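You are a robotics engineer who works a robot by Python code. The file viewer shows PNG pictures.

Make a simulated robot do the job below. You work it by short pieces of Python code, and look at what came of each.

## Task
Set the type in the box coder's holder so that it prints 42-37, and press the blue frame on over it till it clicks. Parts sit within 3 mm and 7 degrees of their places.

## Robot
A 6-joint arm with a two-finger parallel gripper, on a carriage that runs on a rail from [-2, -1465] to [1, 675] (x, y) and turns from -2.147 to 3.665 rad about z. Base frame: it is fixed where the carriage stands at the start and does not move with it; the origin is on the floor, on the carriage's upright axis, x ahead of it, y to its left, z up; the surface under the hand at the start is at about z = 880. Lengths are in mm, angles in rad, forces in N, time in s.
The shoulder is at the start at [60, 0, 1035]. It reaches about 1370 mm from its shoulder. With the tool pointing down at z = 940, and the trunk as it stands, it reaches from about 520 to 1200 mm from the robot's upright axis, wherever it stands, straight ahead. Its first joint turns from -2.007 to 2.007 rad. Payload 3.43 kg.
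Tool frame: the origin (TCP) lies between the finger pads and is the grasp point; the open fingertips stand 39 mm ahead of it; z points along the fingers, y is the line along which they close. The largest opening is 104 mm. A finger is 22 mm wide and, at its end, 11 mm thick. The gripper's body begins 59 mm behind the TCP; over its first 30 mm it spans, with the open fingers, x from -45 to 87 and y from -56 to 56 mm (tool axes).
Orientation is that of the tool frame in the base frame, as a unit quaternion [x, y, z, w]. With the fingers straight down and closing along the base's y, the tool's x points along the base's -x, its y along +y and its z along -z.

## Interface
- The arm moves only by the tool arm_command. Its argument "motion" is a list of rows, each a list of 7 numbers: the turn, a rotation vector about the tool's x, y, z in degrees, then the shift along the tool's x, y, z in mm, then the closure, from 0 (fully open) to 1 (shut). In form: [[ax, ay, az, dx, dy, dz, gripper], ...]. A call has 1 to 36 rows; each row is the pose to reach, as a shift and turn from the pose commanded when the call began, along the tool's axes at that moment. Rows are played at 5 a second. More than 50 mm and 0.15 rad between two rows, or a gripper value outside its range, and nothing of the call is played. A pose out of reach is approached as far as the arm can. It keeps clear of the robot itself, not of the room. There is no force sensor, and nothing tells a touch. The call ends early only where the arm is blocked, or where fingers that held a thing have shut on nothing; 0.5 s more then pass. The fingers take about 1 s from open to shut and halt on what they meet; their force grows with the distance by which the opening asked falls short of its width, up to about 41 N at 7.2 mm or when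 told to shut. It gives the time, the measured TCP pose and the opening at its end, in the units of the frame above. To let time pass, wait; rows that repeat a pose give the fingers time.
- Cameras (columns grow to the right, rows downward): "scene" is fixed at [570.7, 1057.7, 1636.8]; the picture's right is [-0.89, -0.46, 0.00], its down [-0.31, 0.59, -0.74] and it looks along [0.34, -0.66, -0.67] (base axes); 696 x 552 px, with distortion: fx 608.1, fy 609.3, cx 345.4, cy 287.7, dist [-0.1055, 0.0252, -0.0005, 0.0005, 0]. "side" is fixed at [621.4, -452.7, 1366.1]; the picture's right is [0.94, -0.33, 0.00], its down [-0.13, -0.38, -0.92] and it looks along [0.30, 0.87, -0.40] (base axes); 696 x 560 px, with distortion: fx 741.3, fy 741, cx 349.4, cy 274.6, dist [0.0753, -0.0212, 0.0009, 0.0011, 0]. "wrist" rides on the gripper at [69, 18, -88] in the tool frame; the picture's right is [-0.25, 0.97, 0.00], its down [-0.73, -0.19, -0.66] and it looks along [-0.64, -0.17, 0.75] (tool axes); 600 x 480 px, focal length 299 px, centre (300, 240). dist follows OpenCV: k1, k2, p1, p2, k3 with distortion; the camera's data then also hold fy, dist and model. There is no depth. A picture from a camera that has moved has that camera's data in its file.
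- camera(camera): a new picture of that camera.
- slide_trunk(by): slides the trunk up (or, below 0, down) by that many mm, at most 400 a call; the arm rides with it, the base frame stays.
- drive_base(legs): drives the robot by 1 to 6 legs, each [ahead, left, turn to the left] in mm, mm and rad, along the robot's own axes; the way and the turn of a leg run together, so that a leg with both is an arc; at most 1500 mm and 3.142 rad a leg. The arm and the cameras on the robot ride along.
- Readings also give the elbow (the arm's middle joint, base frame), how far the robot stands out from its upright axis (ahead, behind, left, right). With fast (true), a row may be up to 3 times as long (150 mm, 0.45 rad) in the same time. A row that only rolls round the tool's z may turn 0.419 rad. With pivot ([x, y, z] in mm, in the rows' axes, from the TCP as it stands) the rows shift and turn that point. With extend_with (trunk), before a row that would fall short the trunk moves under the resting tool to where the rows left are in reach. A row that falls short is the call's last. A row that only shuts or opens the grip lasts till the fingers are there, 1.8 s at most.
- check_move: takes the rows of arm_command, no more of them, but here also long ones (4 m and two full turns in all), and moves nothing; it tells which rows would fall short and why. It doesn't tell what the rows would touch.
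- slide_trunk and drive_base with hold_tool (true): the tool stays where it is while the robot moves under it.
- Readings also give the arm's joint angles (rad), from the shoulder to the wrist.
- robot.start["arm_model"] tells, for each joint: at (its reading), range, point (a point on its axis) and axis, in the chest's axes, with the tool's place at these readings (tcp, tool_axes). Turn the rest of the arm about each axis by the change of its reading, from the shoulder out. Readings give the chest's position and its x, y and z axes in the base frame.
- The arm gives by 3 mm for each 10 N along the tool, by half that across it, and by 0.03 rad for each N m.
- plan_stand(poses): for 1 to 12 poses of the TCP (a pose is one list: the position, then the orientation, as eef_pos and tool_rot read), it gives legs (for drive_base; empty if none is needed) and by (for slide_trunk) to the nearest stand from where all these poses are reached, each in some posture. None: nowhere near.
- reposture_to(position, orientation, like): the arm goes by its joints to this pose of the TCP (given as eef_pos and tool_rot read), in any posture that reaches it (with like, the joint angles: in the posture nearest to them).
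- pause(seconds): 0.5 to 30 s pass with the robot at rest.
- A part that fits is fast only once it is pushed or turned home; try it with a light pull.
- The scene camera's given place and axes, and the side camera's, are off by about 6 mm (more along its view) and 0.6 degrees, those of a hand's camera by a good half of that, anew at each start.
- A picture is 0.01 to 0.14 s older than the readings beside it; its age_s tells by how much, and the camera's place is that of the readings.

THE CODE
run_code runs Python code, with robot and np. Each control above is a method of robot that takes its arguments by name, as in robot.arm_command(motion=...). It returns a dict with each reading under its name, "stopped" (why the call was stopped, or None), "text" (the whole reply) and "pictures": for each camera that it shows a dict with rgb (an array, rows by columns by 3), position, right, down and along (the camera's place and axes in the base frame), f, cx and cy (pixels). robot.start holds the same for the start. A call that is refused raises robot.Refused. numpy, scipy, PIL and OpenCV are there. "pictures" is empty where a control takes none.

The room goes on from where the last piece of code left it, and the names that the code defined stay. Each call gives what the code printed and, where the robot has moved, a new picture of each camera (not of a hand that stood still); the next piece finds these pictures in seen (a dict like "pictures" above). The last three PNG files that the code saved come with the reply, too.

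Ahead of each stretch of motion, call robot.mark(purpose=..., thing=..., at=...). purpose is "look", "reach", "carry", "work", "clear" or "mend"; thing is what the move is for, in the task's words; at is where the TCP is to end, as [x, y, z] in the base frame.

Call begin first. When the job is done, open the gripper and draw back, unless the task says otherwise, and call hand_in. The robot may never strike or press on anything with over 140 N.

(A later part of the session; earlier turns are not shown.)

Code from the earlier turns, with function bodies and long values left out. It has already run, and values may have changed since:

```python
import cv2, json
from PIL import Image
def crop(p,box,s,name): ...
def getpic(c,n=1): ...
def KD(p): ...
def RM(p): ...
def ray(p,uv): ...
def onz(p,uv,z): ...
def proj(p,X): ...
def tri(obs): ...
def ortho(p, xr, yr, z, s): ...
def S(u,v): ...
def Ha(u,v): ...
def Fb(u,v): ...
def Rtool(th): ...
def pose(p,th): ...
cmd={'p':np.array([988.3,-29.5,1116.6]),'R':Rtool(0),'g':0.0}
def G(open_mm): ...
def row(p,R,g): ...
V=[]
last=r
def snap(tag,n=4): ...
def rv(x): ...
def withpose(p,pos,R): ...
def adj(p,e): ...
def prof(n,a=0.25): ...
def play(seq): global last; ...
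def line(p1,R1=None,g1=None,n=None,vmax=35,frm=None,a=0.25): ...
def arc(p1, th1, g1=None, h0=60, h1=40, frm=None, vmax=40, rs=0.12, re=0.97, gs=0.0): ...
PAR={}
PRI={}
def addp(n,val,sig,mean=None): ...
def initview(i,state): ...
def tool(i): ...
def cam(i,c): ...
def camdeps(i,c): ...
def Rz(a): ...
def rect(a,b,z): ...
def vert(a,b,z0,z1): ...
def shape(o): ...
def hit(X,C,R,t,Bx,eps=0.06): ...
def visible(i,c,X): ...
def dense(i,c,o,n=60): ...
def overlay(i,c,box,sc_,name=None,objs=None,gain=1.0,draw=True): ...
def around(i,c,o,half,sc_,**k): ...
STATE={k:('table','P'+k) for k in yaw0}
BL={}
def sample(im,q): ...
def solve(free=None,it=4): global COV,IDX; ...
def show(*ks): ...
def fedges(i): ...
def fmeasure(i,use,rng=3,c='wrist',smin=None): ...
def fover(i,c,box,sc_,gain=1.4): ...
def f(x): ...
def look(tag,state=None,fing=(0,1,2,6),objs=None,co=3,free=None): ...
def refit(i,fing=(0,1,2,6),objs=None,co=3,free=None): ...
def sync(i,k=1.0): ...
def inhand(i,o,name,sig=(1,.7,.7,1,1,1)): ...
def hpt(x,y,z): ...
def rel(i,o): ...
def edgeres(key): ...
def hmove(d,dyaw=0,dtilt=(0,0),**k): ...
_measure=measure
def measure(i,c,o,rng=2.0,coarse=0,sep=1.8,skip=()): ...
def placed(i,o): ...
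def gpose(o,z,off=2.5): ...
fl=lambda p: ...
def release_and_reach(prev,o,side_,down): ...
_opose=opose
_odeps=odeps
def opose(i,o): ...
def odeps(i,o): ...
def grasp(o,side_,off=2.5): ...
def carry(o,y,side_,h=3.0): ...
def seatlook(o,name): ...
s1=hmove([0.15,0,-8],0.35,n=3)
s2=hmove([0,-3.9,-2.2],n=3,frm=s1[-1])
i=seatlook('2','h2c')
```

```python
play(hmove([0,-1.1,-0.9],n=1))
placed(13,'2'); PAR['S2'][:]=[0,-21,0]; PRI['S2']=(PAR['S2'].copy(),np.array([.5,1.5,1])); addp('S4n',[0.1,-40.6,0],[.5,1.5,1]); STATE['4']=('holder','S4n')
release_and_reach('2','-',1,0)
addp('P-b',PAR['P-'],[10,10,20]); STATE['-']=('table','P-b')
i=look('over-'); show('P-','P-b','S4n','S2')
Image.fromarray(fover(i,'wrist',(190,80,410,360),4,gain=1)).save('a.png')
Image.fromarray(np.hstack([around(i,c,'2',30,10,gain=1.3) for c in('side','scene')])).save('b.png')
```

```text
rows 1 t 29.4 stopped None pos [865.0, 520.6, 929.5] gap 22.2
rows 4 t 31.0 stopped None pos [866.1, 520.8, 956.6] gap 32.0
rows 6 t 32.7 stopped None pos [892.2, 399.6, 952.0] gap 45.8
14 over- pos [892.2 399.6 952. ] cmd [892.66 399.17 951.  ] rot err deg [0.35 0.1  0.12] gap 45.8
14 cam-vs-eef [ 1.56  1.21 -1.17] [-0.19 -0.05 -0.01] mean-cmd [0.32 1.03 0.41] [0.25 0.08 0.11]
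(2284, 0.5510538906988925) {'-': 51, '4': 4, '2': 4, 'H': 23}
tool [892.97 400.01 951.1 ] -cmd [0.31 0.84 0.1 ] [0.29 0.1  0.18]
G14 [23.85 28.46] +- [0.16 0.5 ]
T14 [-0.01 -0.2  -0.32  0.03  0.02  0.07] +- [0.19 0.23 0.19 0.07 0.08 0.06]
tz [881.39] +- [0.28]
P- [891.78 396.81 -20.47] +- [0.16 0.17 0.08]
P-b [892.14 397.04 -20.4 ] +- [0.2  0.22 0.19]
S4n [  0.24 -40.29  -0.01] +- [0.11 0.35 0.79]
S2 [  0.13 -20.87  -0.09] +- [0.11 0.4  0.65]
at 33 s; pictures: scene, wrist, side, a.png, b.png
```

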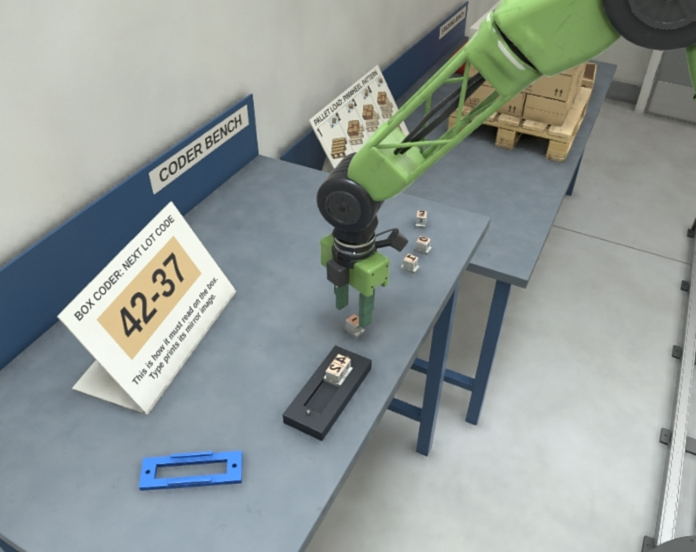

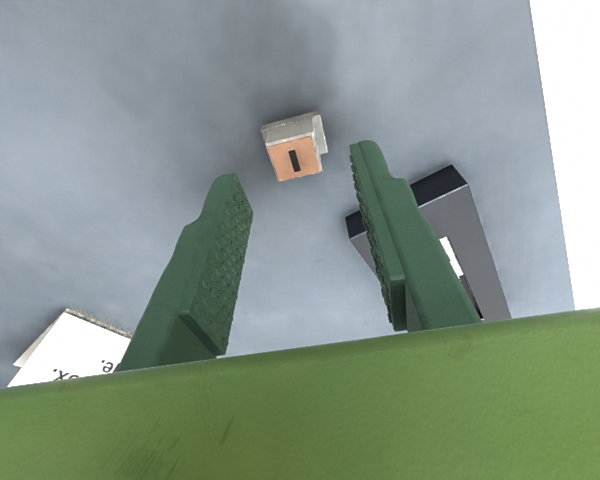

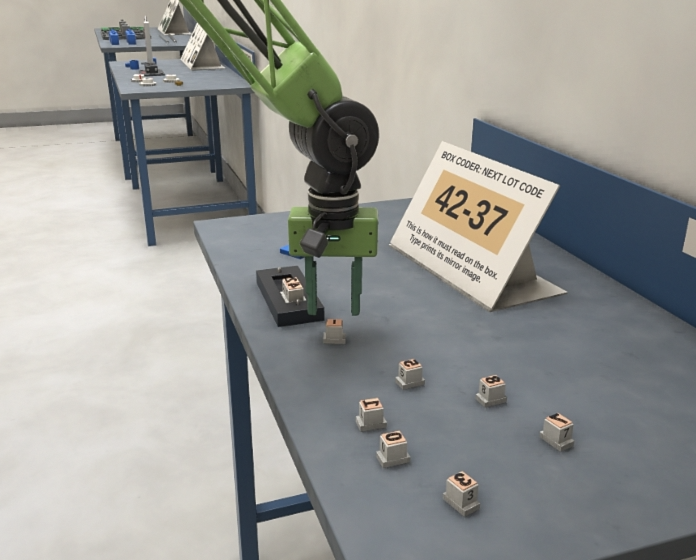

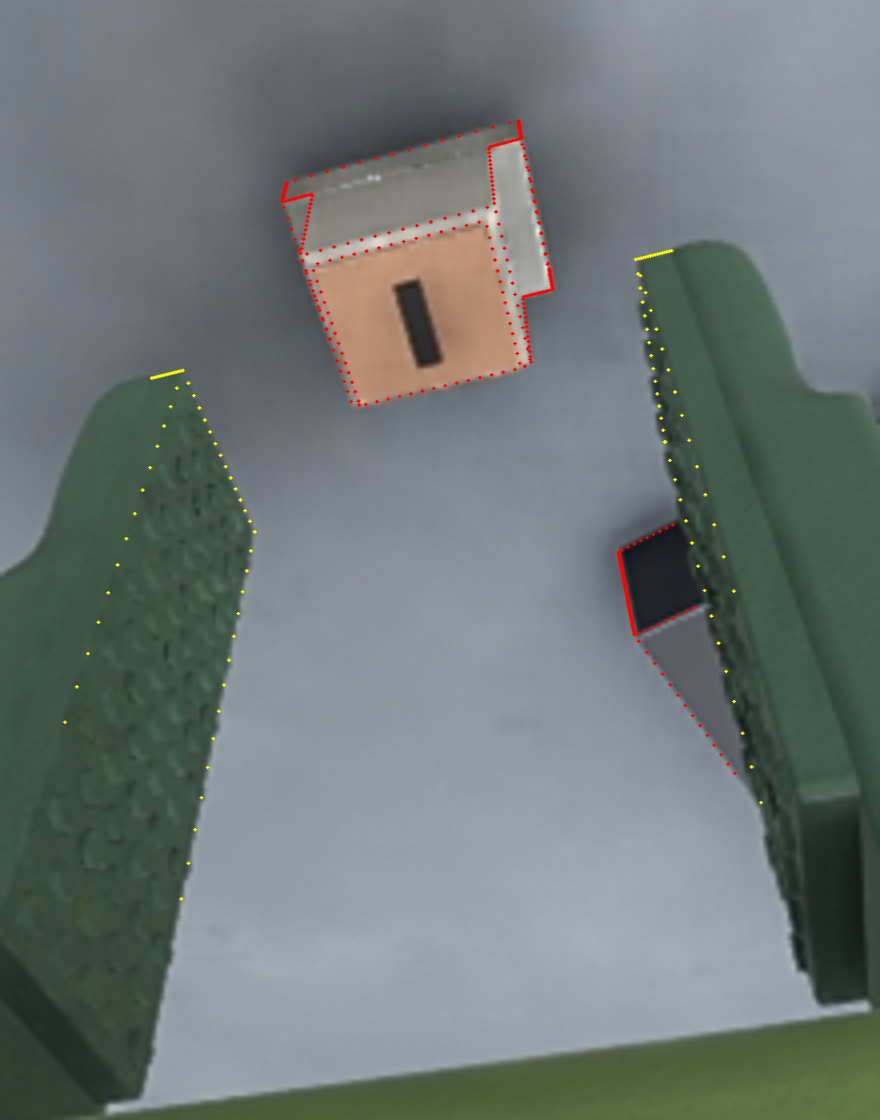

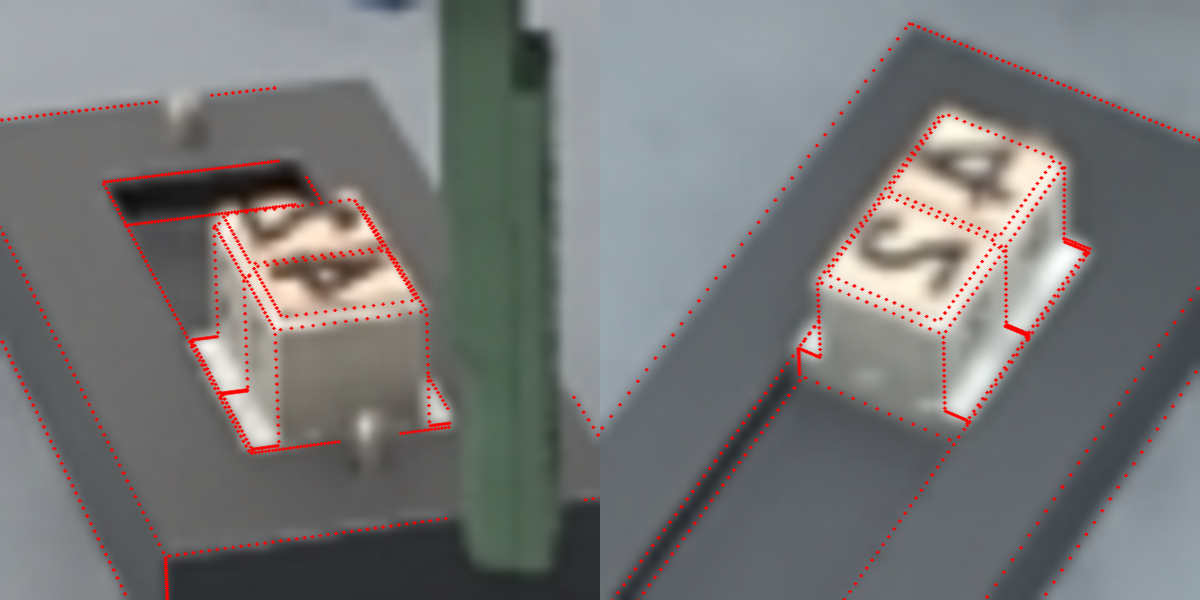

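```python
def measure(i,c,o,rng=2.0,coarse=0,sep=1.8,skip=()):
    if o=='H' and c=='wrist':
        skip=tuple(skip)+tuple(range(4,12))+((13,) if V[i]['R0'][1,0]<0 else (15,))
    return _measure(i,c,o,rng,coarse,sep,skip)
for j in(7,8,9,12,13,14): measure(j,'wrist','H',rng=1.5)
solve(); show('H','hd')
if grasp('-',1): i=carry('-',2,1,h=2.0)
```

```text
H [865.53 539.66  -1.7 ] +- [0.17 0.23 0.06]
hd [34.02 79.94 20.61 15.55 51.06  8.03 60.5 ] +- [0.05 0.12 0.14 0.04 0.09 0.1  2.  ]
rows 5 t 34.0 stopped None pos [893.4, 399.1, 917.0] gap 45.8
15 at- pos [893.4 399.1 917. ] cmd [893.01 399.43 916.  ] rot err deg [0.25 0.04 0.03] gap 45.8
15 cam-vs-eef [ 1.04  0.12 -1.67] [-0.09  0.02 -0.  ] mean-cmd [ 0.91 -0.27  0.16] [0.21 0.05 0.03]
(2327, 0.5334763895167476) {'-': 59}
tool [893.92 399.16 915.92] -cmd [ 0.91 -0.27 -0.08] [0.16 0.04 0.03]
G15 [23.8  28.42] +- [1.5 4. ]
T15 [-0.    0.   -0.25 -0.04 -0.01 -0.  ] +- [0.4  0.4  0.18 0.08 0.08 0.1 ]
tz [881.43] +- [0.28]
P-_14 [892.73 396.93 -20.36] +- [0.42 0.42 0.18]
rows 1 t 35.2 stopped None pos [893.3, 399.2, 917.2] gap 21.9
expected in hand [ -2.59   0.29 -34.49] -89.99242529565292
rows 11 t 37.9 stopped None pos [865.1, 543.2, 939.5] gap 21.9
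16 hover- pos [865.1 543.2 939.5] cmd [865.96 544.24 938.52] rot err deg [0.33 0.16 0.08] gap 21.9
16 cam-vs-eef [ 0.39  0.23 -0.86] [-0.11 -0.1  -0.21] mean-cmd [-0.67 -0.92  0.55] [ 0.27  0.11 -0.02]
(2524, 0.5559425904762928) {'-': 30, '4': 52, '2': 52, 'H': 55, 'F': 8}
tool [865.26 543.31 939.52] -cmd [-0.7  -0.92  0.99] [ 0.23  0.08 -0.11]
G16 [11.85 24.07] +- [1.5 4. ]
T16 [-0.04 -0.    0.45 -0.04 -0.03 -0.09] +- [0.17 0.17 0.14 0.05 0.08 0.04]
tz [881.32] +- [0.26]
h- [ -2.78   0.04 -34.15  -0.49  -0.25 -90.32] +- [0.23 0.11 0.31 0.25 0.26 0.29]
H [865.55 539.65  -1.69] +- [0.16 0.21 0.06]
hd [34.06 79.92 20.55 15.57 50.97  8.03 60.5 ] +- [0.05 0.11 0.13 0.04 0.08 0.09 2.  ]
sz [6.36] +- [0.12]
S4n [  0.11 -40.69   0.38] +- [0.05 0.09 0.12]
S2 [  0.25 -21.11   0.13] +- [0.05 0.09 0.16]
(array([-0.49,  1.  ,  3.48]), array([ 0.48, -0.41, -0.45]))
(16, 'wrist', 'H') {0: (-0.12, 4), 1: (-0.12, 19), 3: (-0.02, 17), 12: (0.96, 2), 14: (0.06, 7), 15: (-0.24, 3), 16: (0.26, 2), 19: (0.23, 1)}
(16, 'wrist', '-') {1: (0.23, 1), 2: (-0.49, 1), 4: (-0.14, 1), 5: (-0.05, 1), 9: (1.19, 1), 13: (-0.18, 1), 15: (0.22, 1), 17: (0.57, 1), 20: (-0.0, 7), 22: (-0.1, 5), 23: (-0.21, 1), 24: (-0.02, 7), 25: (-0.38, 2)}
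at 38 s; pictures: scene, wrist, side, a.png, b.png
```

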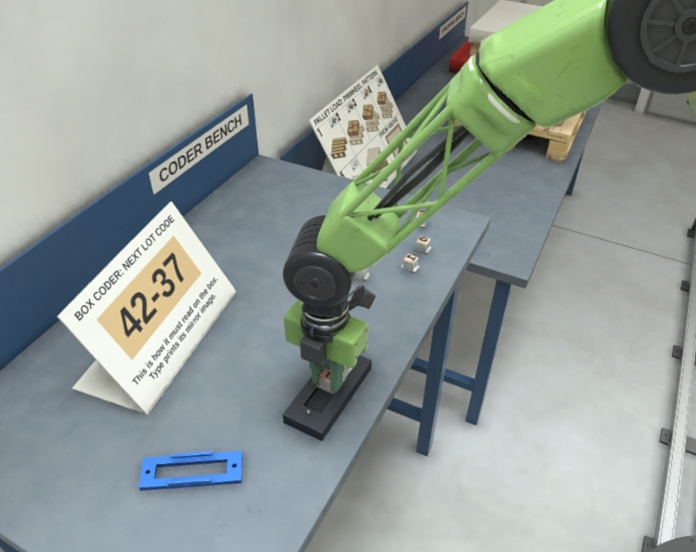

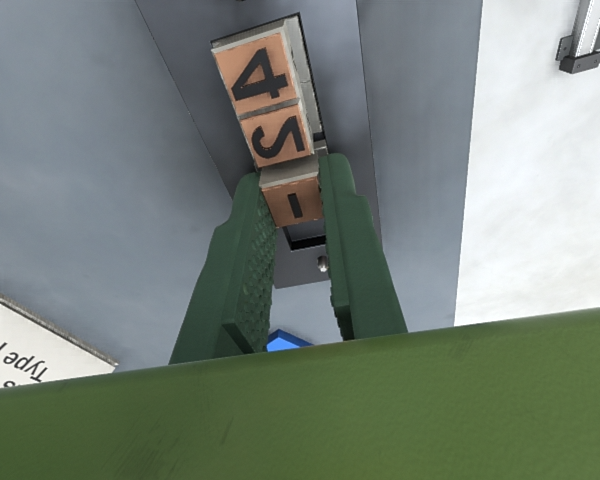

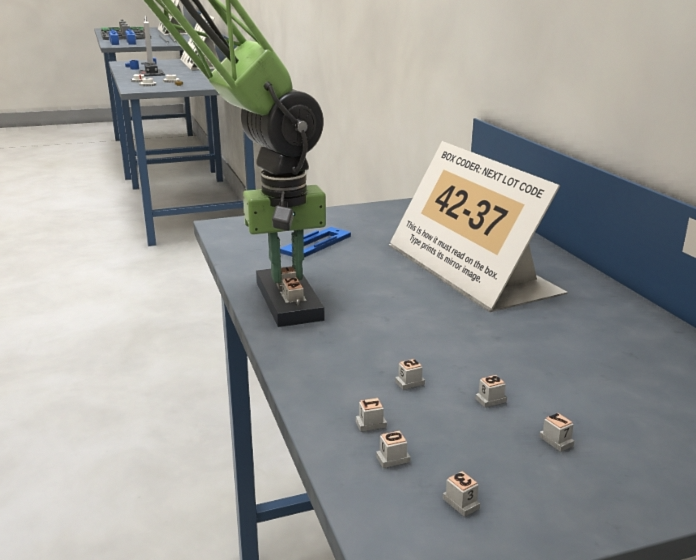

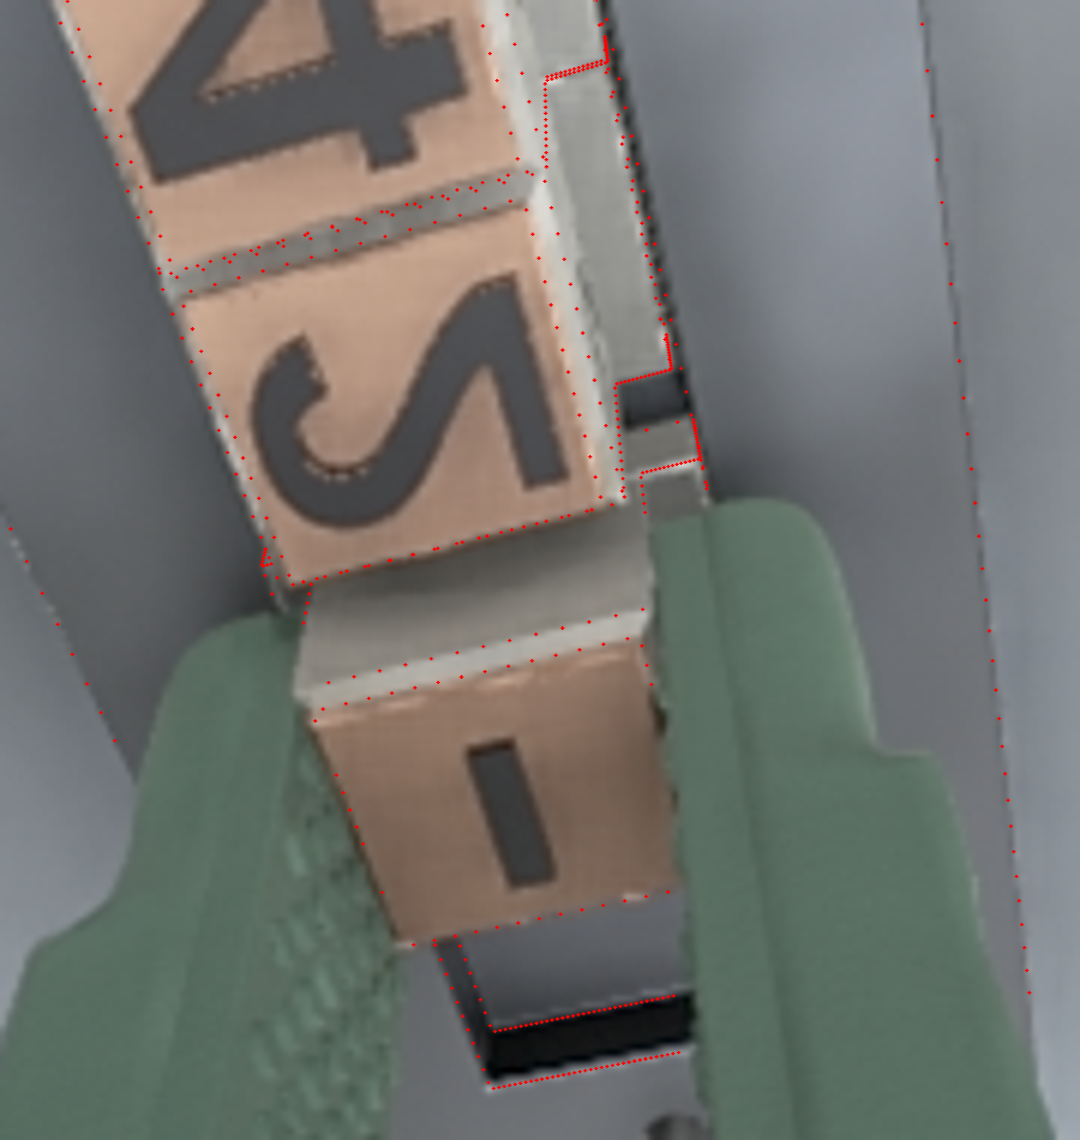

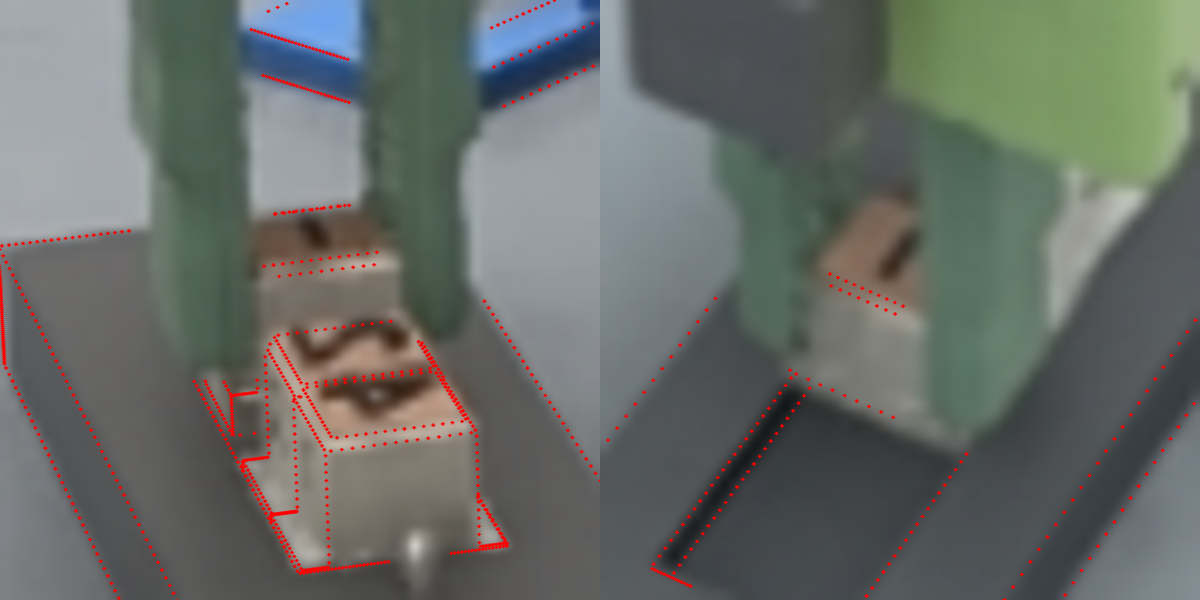

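```python
s0=hmove([0.4,0,-1.5],0.2,n=1); s1=hmove([0,0,-5],n=2,frm=s0[-1]); s2=hmove([0,-2.9,-2.8],n=3,frm=s1[-1])
play(s0+s1+s2)
i=seatlook('-','h-c')
```

```text
rows 6 t 39.4 stopped None pos [865.0, 540.5, 930.1] gap 21.9
17 in- pos [865.  540.5 930.1] cmd [866.28 541.32 929.22] rot err deg [ 0.33  0.16 -0.12] gap 21.9
17 cam-vs-eef [1.35 0.88 0.47] [-0.17 -0.1  -0.09] mean-cmd [-0.6  -0.38  1.11] [ 0.24  0.11 -0.16]
(2711, 0.5847978387635931) {'-': 25, '4': 55, '2': 42, 'H': 62, 'F': 3}
tool [865.41 540.68 930.55] -cmd [-0.87 -0.65  1.32] [ 0.25  0.04 -0.26]
G17 [11.85 24.07] +- [1.5 4. ]
T17 [-0.27 -0.26  0.21  0.01 -0.07 -0.1 ] +- [0.15 0.15 0.13 0.05 0.08 0.04]
tz [881.47] +- [0.24]
h- [ -2.75   0.06 -34.04  -0.49  -0.32 -90.35] +- [0.23 0.11 0.3  0.25 0.26 0.29]
h-c [ -2.63  -0.29 -34.32  -1.1    0.46 -91.2 ] +- [0.26 0.13 0.25 0.29 0.33 0.35]
H [865.55 539.6   -1.68] +- [0.15 0.2  0.06]
hd [34.07 79.9  20.56 15.57 50.91  8.05 60.5 ] +- [0.05 0.11 0.13 0.04 0.08 0.09 2.  ]
sz [6.35] +- [0.12]
S4_17 [  0.12 -40.75   0.16] +- [0.05 0.09 0.11]
S2_17 [  0.2  -21.22   0.13] +- [0.05 0.09 0.18]
(array([ 0.09, -1.41, -5.82]), array([-0.2 , -1.05, -1.28]))
at 39 s; pictures: scene, wrist, side, a.png
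```

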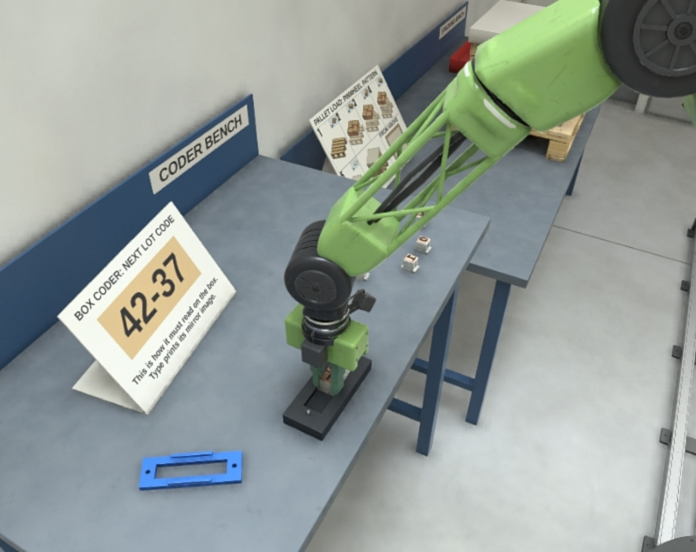

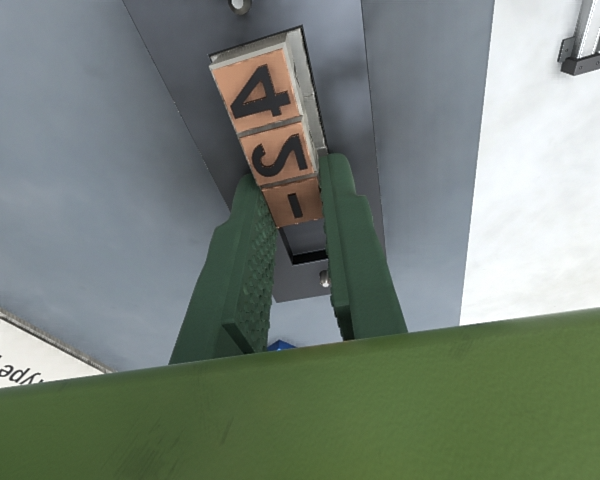

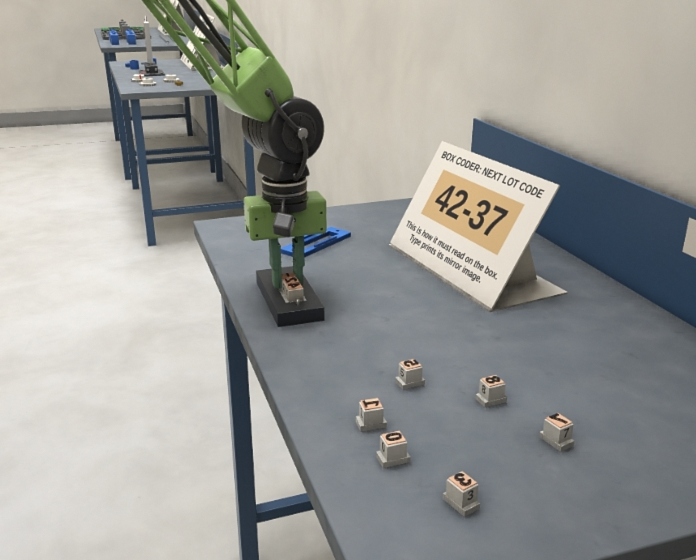

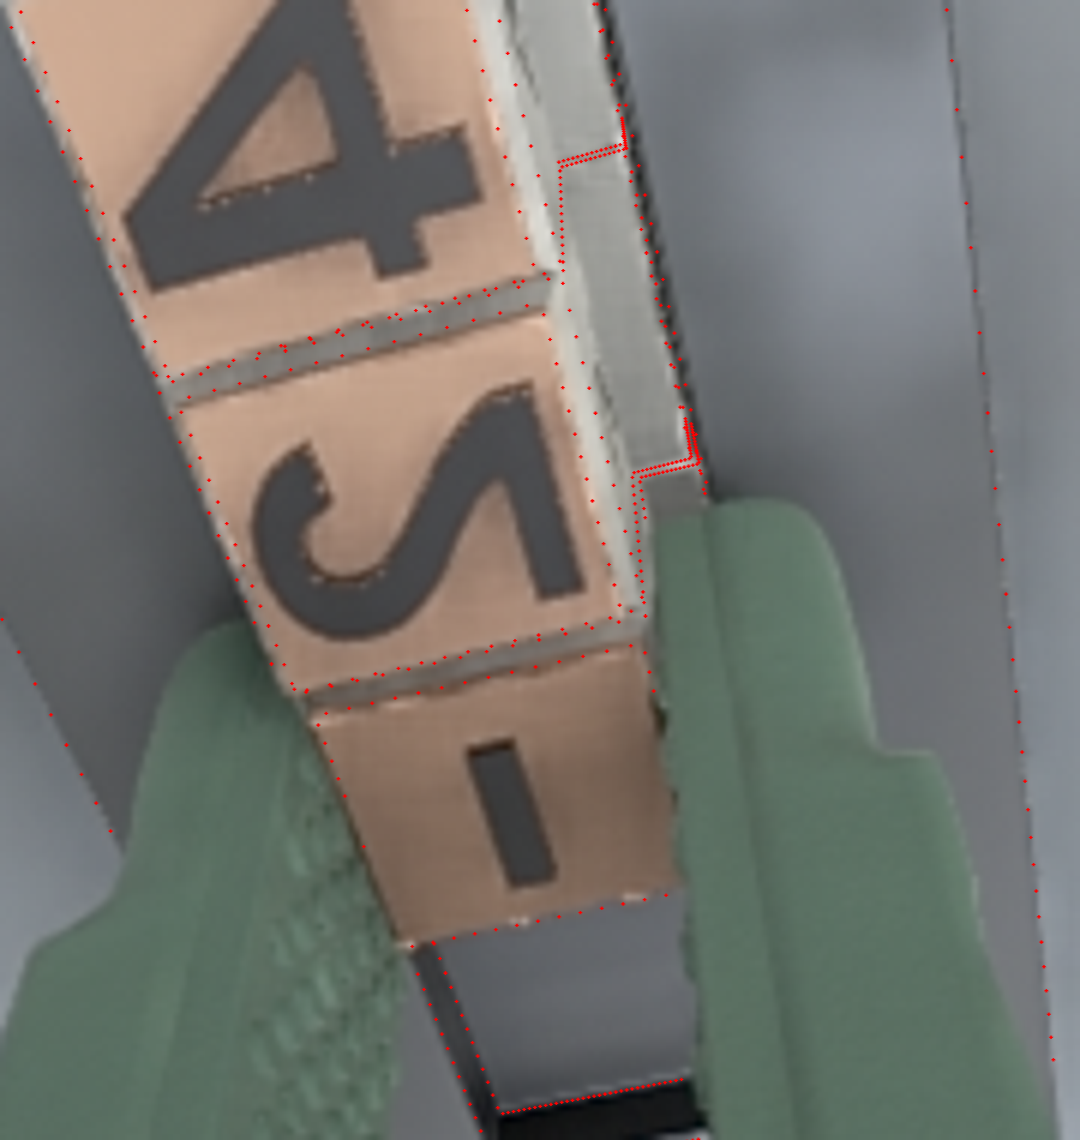

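```python
addp('S-',[0,-1.6,0],[.5,1.5,1]); STATE['-']=('holder','S-')
cmd['p']=cmd['p']+[-0.5,-0.5,0.3]
release_and_reach('-','3',-1,0)
addp('P3b',PAR['P3'],[10,10,20]); STATE['3']=('table','P3b')
i=look('over3'); show('P3','P3b')
Image.fromarray(fover(i,'wrist',(190,80,410,260),5,gain=1)).save('a.png')
Image.fromarray(np.hstack([around(i,c,'2',35,8,gain=1.3) for c in('side','scene')])).save('b.png')
```

```text
rows 4 t 40.9 stopped None pos [865.6, 540.0, 958.3] gap 31.8
rows 17 t 44.8 stopped None pos [904.1, 50.4, 951.0] gap 46.0
18 over3 pos [904.1  50.4 951. ] cmd [903.    50.35 951.  ] rot err deg [0.31 0.27 0.15] gap 46.0
18 cam-vs-eef [-0.34  0.57  0.19] [-0.34  0.06 -0.07] mean-cmd [0.93 0.34 0.09] [0.14 0.3  0.12]
(2875, 0.5778385473872115) {'8': 22, '1': 7, '0': 58, '7': 18, '3': 47}
tool [903.5   50.37 950.96] -cmd [ 0.49  0.03 -0.04] [0.11 0.22 0.28]
G18 [23.84 28.4 ] +- [0.16 0.48]
T18 [-0.44 -0.31 -0.13 -0.04 -0.09  0.17] +- [0.26 0.27 0.16 0.05 0.05 0.05]
tz [881.59] +- [0.24]
P3 [905.73  51.28 105.6 ] +- [0.28 0.28 0.3 ]
P3b [906.21  51.37 106.05] +- [0.27 0.26 0.19]
at 45 s; pictures: scene, wrist, side, a.png, b.png
```

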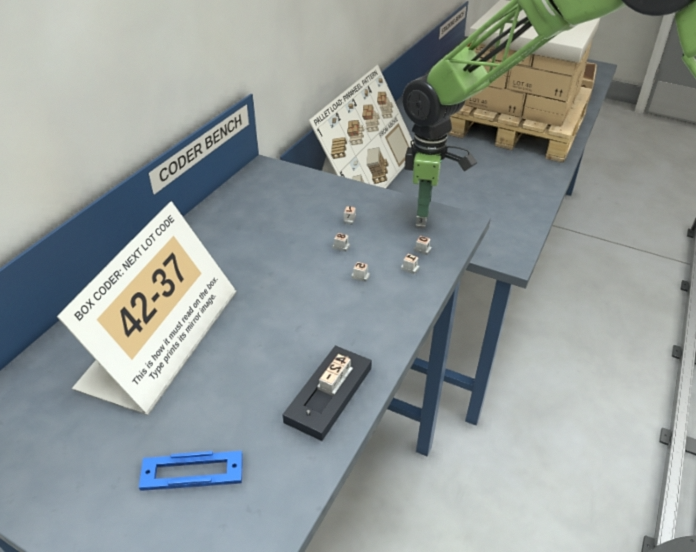

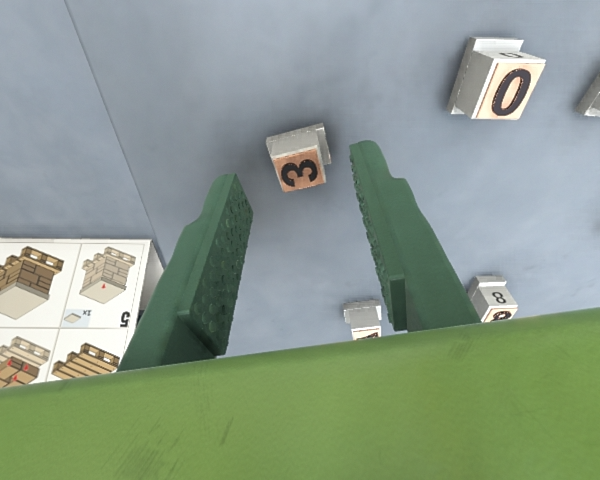

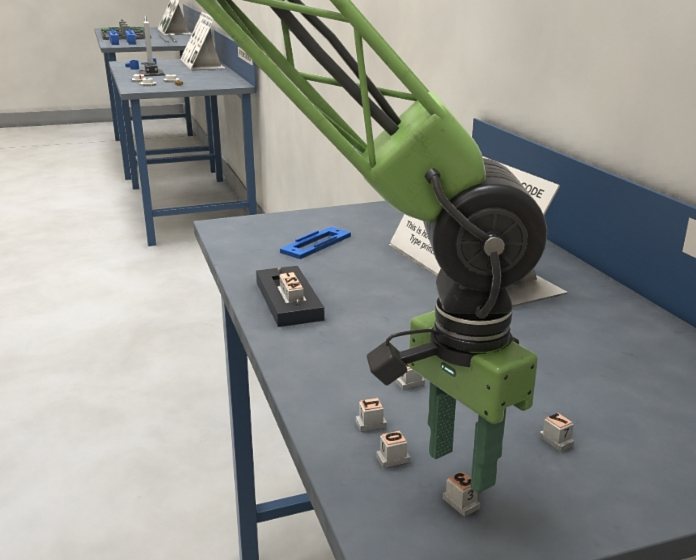

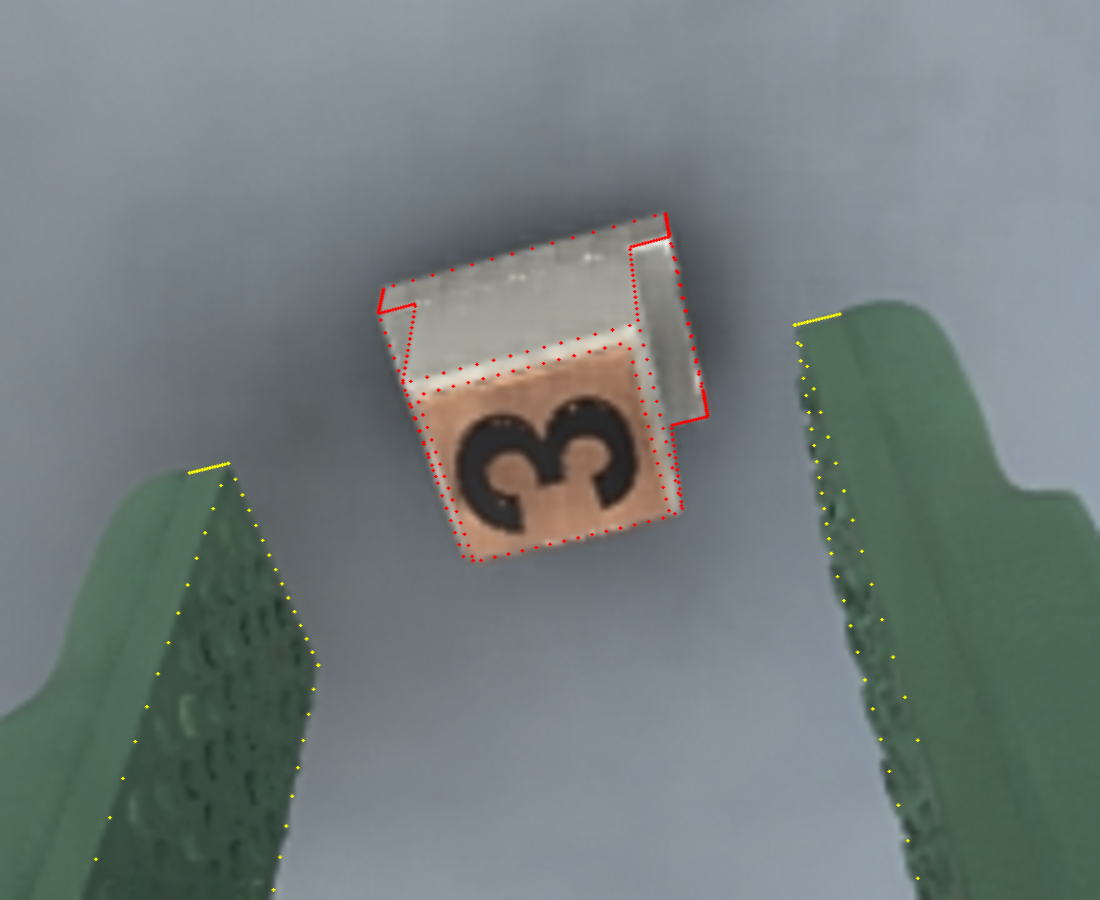

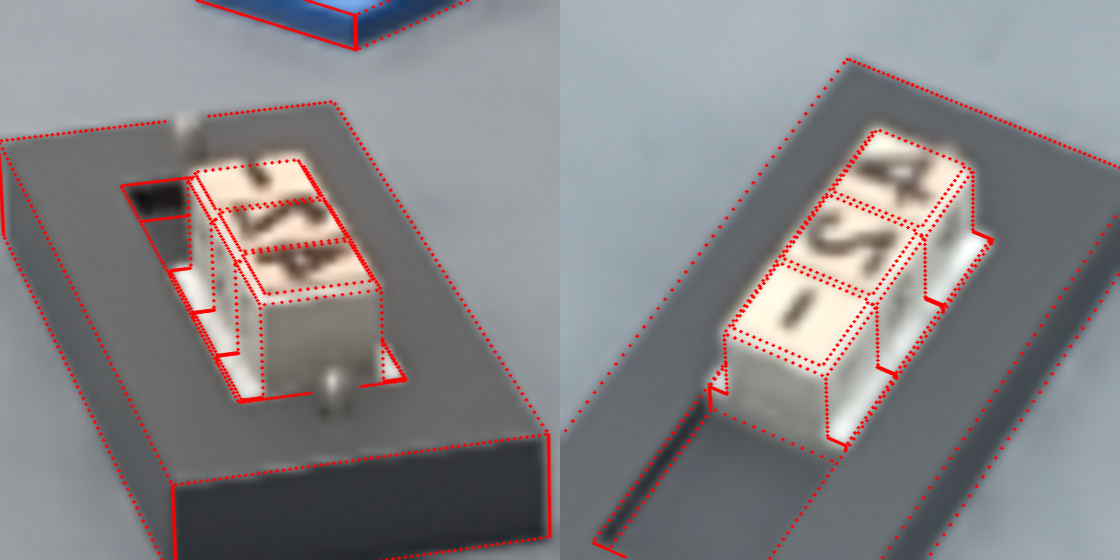

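```python
def carry(o,y,side_,h=2.0,ylead=1.5):
    x=PAR['h'+o]; th=PAR['H'][2]+side_*90
    tgt=hpt(0,y,h)-Rz(th)@(x[:3]+[0,0.2,0])
    robot.mark(purpose='carry',thing='type '+o,at=fl(tgt-[0,0,h+6]))
    sq=arc(tgt+[0,ylead,28-h],th,h0=115,h1=55,rs=0.06,re=0.9,vmax=38)
    sq=sq[:-1]+line(tgt,Rtool(th),frm=sq[-2],n=4 if h<15 else 2)
    ck=robot.check_move(motion=[row(*a) for a in sq])['text']; print(ck); assert 'every row' in ck
    play(sq)
    i=look('hover'+o,fing=(),co=3)
    for c in('side','scene'): measure(i,c,o,rng=1.5)
    solve(); show('h'+o,'H','hd','sz','E_wrist',*[s_[1] for s_ in STATE.values() if s_[0]=='holder']); print(rel(i,o)); edgeres((i,'wrist','H')); edgeres((i,'wrist',o))
    overlay(i,'wrist',(210,70,390,290),5,'a.png',gain=1.5)
    Image.fromarray(np.hstack([around(i,c,o,30,10,gain=1.3) for c in('side','scene')])).save('b.png')
    return i
if grasp('3',-1): i=carry('3',21.5,-1,h=2.0)
```

```text
rows 5 t 46.1 stopped None pos [903.7, 51.3, 914.8] gap 46.0
19 at3 pos [903.7  51.3 914.8] cmd [903.81  50.68 916.  ] rot err deg [ 0.08  0.24 -0.07] gap 46.0
19 cam-vs-eef [ 0.59 -0.32  0.12] [-0.11  0.07  0.14] mean-cmd [ 0.19  0.46 -1.14] [0.03 0.28 0.  ]
(2934, 0.5705732049743351) {'3': 59}
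tool [903.99  51.14 915.17] -cmd [ 0.19  0.46 -0.83] [0.1  0.32 0.  ]
G19 [23.9  28.45] +- [1.5 4. ]
T19 [-0.    0.    0.31  0.07  0.04  0.  ] +- [0.4  0.4  0.17 0.08 0.08 0.1 ]
tz [881.56] +- [0.24]
P3_18 [906.43  51.32 105.85] +- [0.43 0.41 0.19]
rows 1 t 47.3 stopped None pos [903.4, 51.2, 914.3] gap 22.0
expected in hand [  2.56  -0.6  -33.6 ] 89.7978183608681
every row is in reach
rows 22 t 52.1 stopped None pos [865.0, 562.0, 937.3] gap 22.0
20 hover3 pos [865.  562.  937.3] cmd [866.01 563.57 937.63] rot err deg [ 0.16 -0.    0.34] gap 22.0
20 cam-vs-eef [1.13 2.03 0.78] [ 0.15  0.13 -0.1 ] mean-cmd [-0.44 -0.56  0.06] [0.23 0.06 0.29]
(3036, 0.5657006249179446) {'-': 3, '4': 4, '2': 6, '3': 24, 'H': 65}
tool [865.71 563.25 937.56] -cmd [-0.29 -0.32 -0.07] [0.33 0.08 0.24]
G20 [11.9  24.09] +- [1.5 4. ]
T20 [ 0.15  0.24 -0.13  0.1   0.02 -0.05] +- [0.18 0.24 0.13 0.05 0.09 0.04]
tz [881.52] +- [0.23]
h3 [  2.56  -0.07 -32.9    0.16   0.32  90.32] +- [0.19 0.33 0.36 0.75 0.16 0.46]
H [865.5  539.48  -1.63] +- [0.14 0.16 0.05]
hd [34.03 79.84 20.47 15.52 50.89  8.11 60.5 ] +- [0.04 0.09 0.12 0.03 0.06 0.08 2.  ]
sz [6.2] +- [0.08]
E_wrist [ 1.24  2.06  6.5  -0.12  0.13  0.07] +- [0.11 0.16 0.22 0.03 0.04 0.04]
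S- [-0.   -3.34 -0.17] +- [0.5  0.12 0.83]
S4_17 [  0.1  -40.76   0.17] +- [0.05 0.07 0.11]
S2_17 [  0.19 -21.29   0.13] +- [0.05 0.06 0.18]
(array([-0.57, 21.41,  2.65]), array([ 0.65, -0.07,  0.56]))
(20, 'wrist', 'H') {0: (-0.02, 12), 1: (-0.05, 16), 2: (0.01, 3), 3: (-0.07, 20), 12: (0.04, 6), 13: (0.04, 4), 17: (0.74, 4)}
(20, 'wrist', '3') {0: (-0.0, 7), 18: (0.1, 6), 22: (-0.11, 6), 23: (-0.11, 2), 24: (-0.05, 3)}
at 52 s; pictures: scene, wrist, side, a.png, b.png
```

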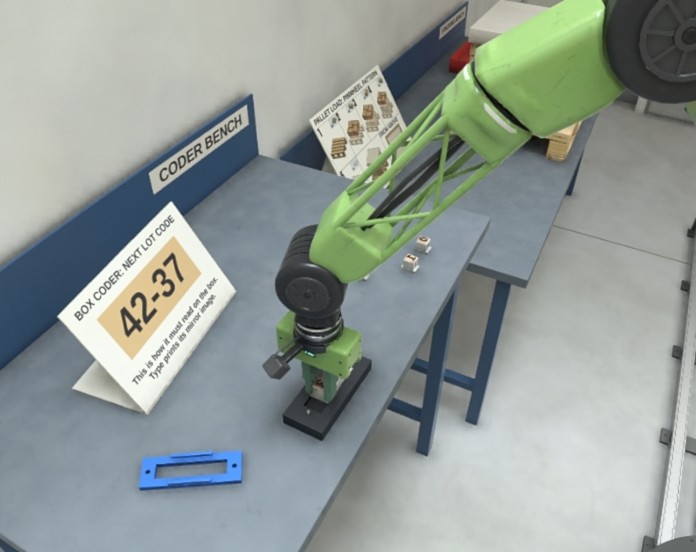

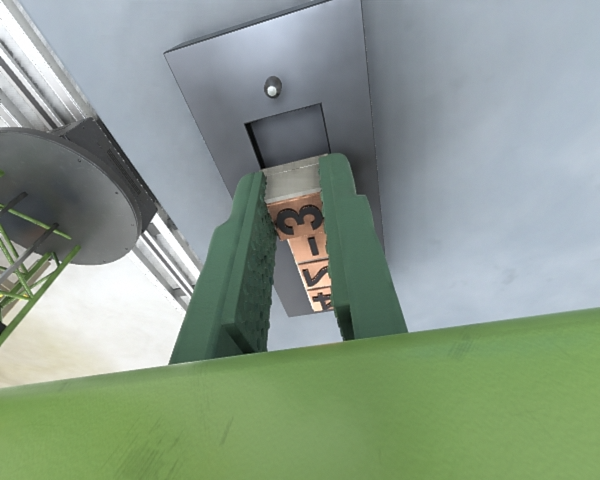

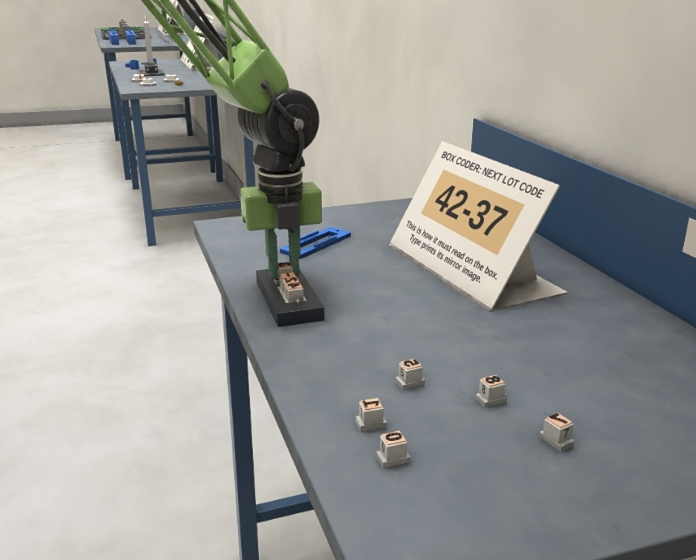

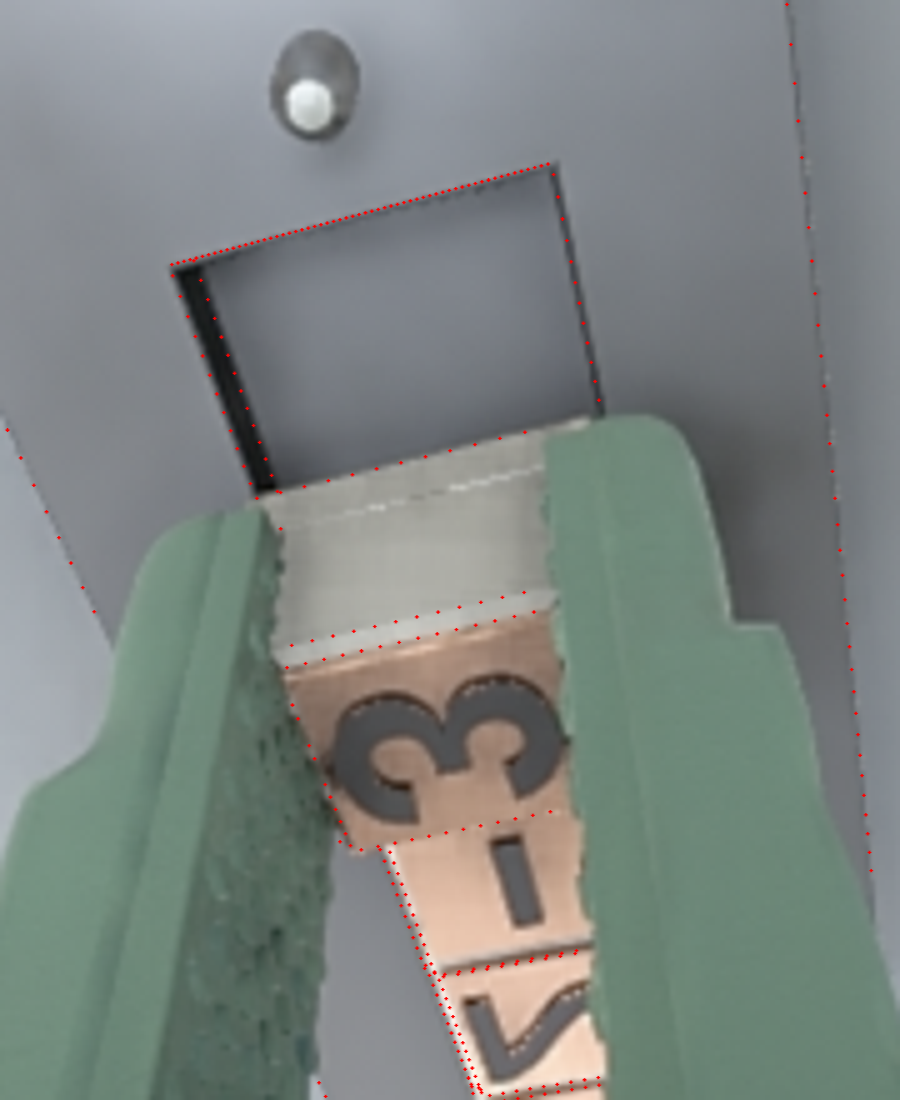

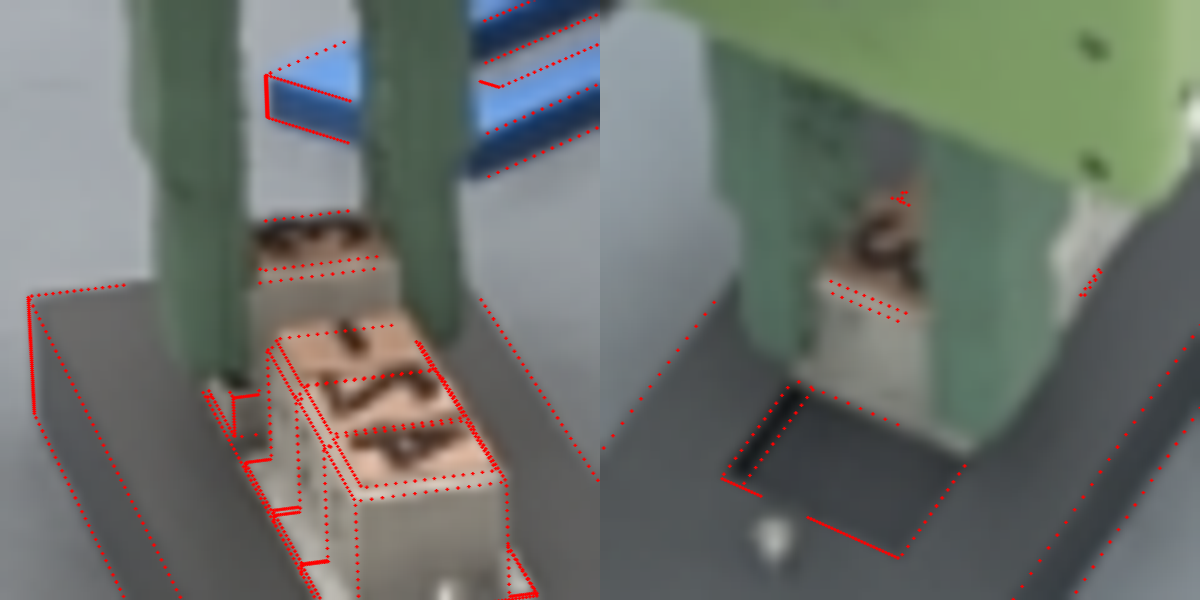

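```python
for k in '-24': BL.pop((20,'wrist',k),None)
PRI['h3']=(np.array([2.56,0.17,-33.4,0,0,90]),np.array([1,.15,.5,.3,1,.3]))
solve(); show('h3','S-','H','hd'); print(rel(20,'3'))
def marks(i,box,sc_,pts,name,gain=1.6):
    im=overlay(i,'wrist',box,sc_,gain=gain,draw=False)
    for X,col in pts:
        for q in proj(cam(i,'wrist'),np.array(X).reshape(-1,3)):
            a=((q+.5-box[:2])*sc_-.5)*16; cv2.circle(im,(int(a[0]),int(a[1])),26,col,-1,cv2.LINE_AA,4)
    Image.fromarray(im).save(name)
R,t=opose(20,'3')
marks(20,(245,125,345,195),12,[([t+R@[s*15,9.8,z] for s in(1,-1) for z in(0,2,4)],(255,0,0)),([hpt(s*15.5,y,0) for s in(1,-1) for y in range(29,50,2)],(255,255,0))],'a.png')
```

```text
h3 [  2.55   0.1  -32.87   0.05   0.3   90.13] +- [0.17 0.12 0.3  0.24 0.15 0.21]
S- [ 0.  -1.6  0. ] +- [0.5 1.5 1. ]
H [865.49 539.44  -1.64] +- [0.14 0.16 0.05]
hd [34.02 79.81 20.51 15.52 50.85  8.09 60.5 ] +- [0.04 0.09 0.12 0.03 0.07 0.08 2.  ]
(array([-0.42, 21.39,  2.69]), array([0.63, 0.03, 0.37]))
at 52 s; pictures: a.png
```

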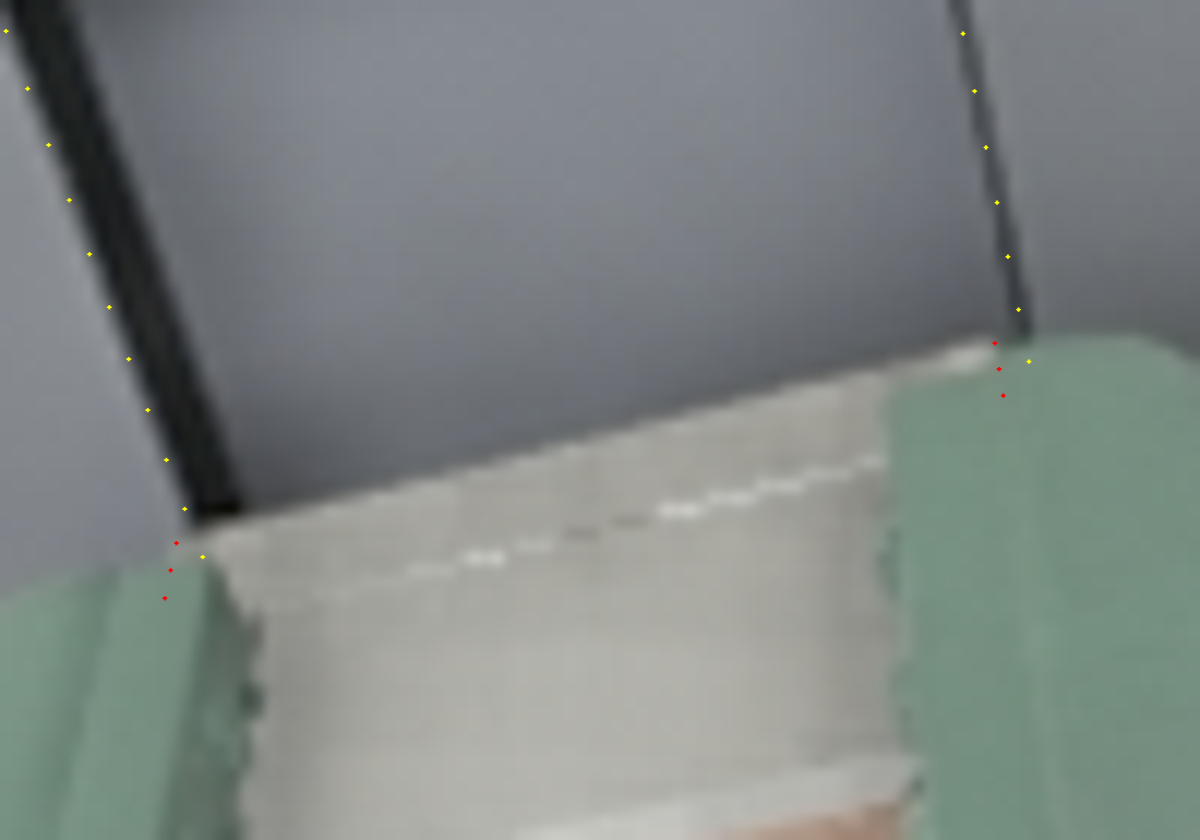

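```python
s0=hmove([0.45,0,-1.0],-0.3,n=1); s1=hmove([0,0,-4.7],n=2,frm=s0[-1]); s2=hmove([0,-3.7,-2.8],n=3,frm=s1[-1])
play(s0+s1+s2)
addp('h3c',PAR['h3'],[.7,.15,.3,.3,1,.3]); STATE['3']=('hand','h3c')
i=look('in3',fing=(),objs=['3','H'],co=2); show('h3','h3c','H','hd'); print(rel(i,'3'))
overlay(i,'wrist',(210,90,390,340),5,'a.png',gain=1.3)
```

```text
rows 6 t 53.6 stopped None pos [867.0, 561.1, 929.9] gap 22.0
21 in3 pos [867.  561.1 929.9] cmd [866.35 559.86 929.13] rot err deg [0.24 0.08 0.31] gap 22.0
21 cam-vs-eef [-1.06 -1.71  0.06] [ 0.16  0.05 -0.11] mean-cmd [0.12 0.39 0.8 ] [0.32 0.1  0.26]
(3111, 0.5563454323207441) {'3': 25, 'H': 63}
tool [866.13 560.28 929.47] -cmd [-0.22  0.42  0.34] [0.45 0.12 0.11]
G21 [11.9  24.09] +- [1.5 4. ]
T21 [-0.34  0.03 -0.46  0.12  0.02 -0.15] +- [0.16 0.21 0.12 0.05 0.09 0.04]
tz [881.33] +- [0.21]
h3 [  2.56   0.1  -32.99   0.05   0.28  90.12] +- [0.17 0.12 0.29 0.24 0.15 0.21]
h3c [  2.46   0.07 -32.54   0.04  -0.01  90.21] +- [0.16 0.11 0.22 0.24 0.15 0.22]
H [865.54 539.46  -1.63] +- [0.13 0.14 0.05]
hd [34.02 79.81 20.54 15.5  50.84  8.13 60.5 ] +- [0.04 0.09 0.12 0.03 0.06 0.08 2.  ]
(array([-0.02, 18.62, -4.96]), array([0.43, 0.09, 0.02]))
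at 54 s; pictures: scene, wrist, side, a.png
```

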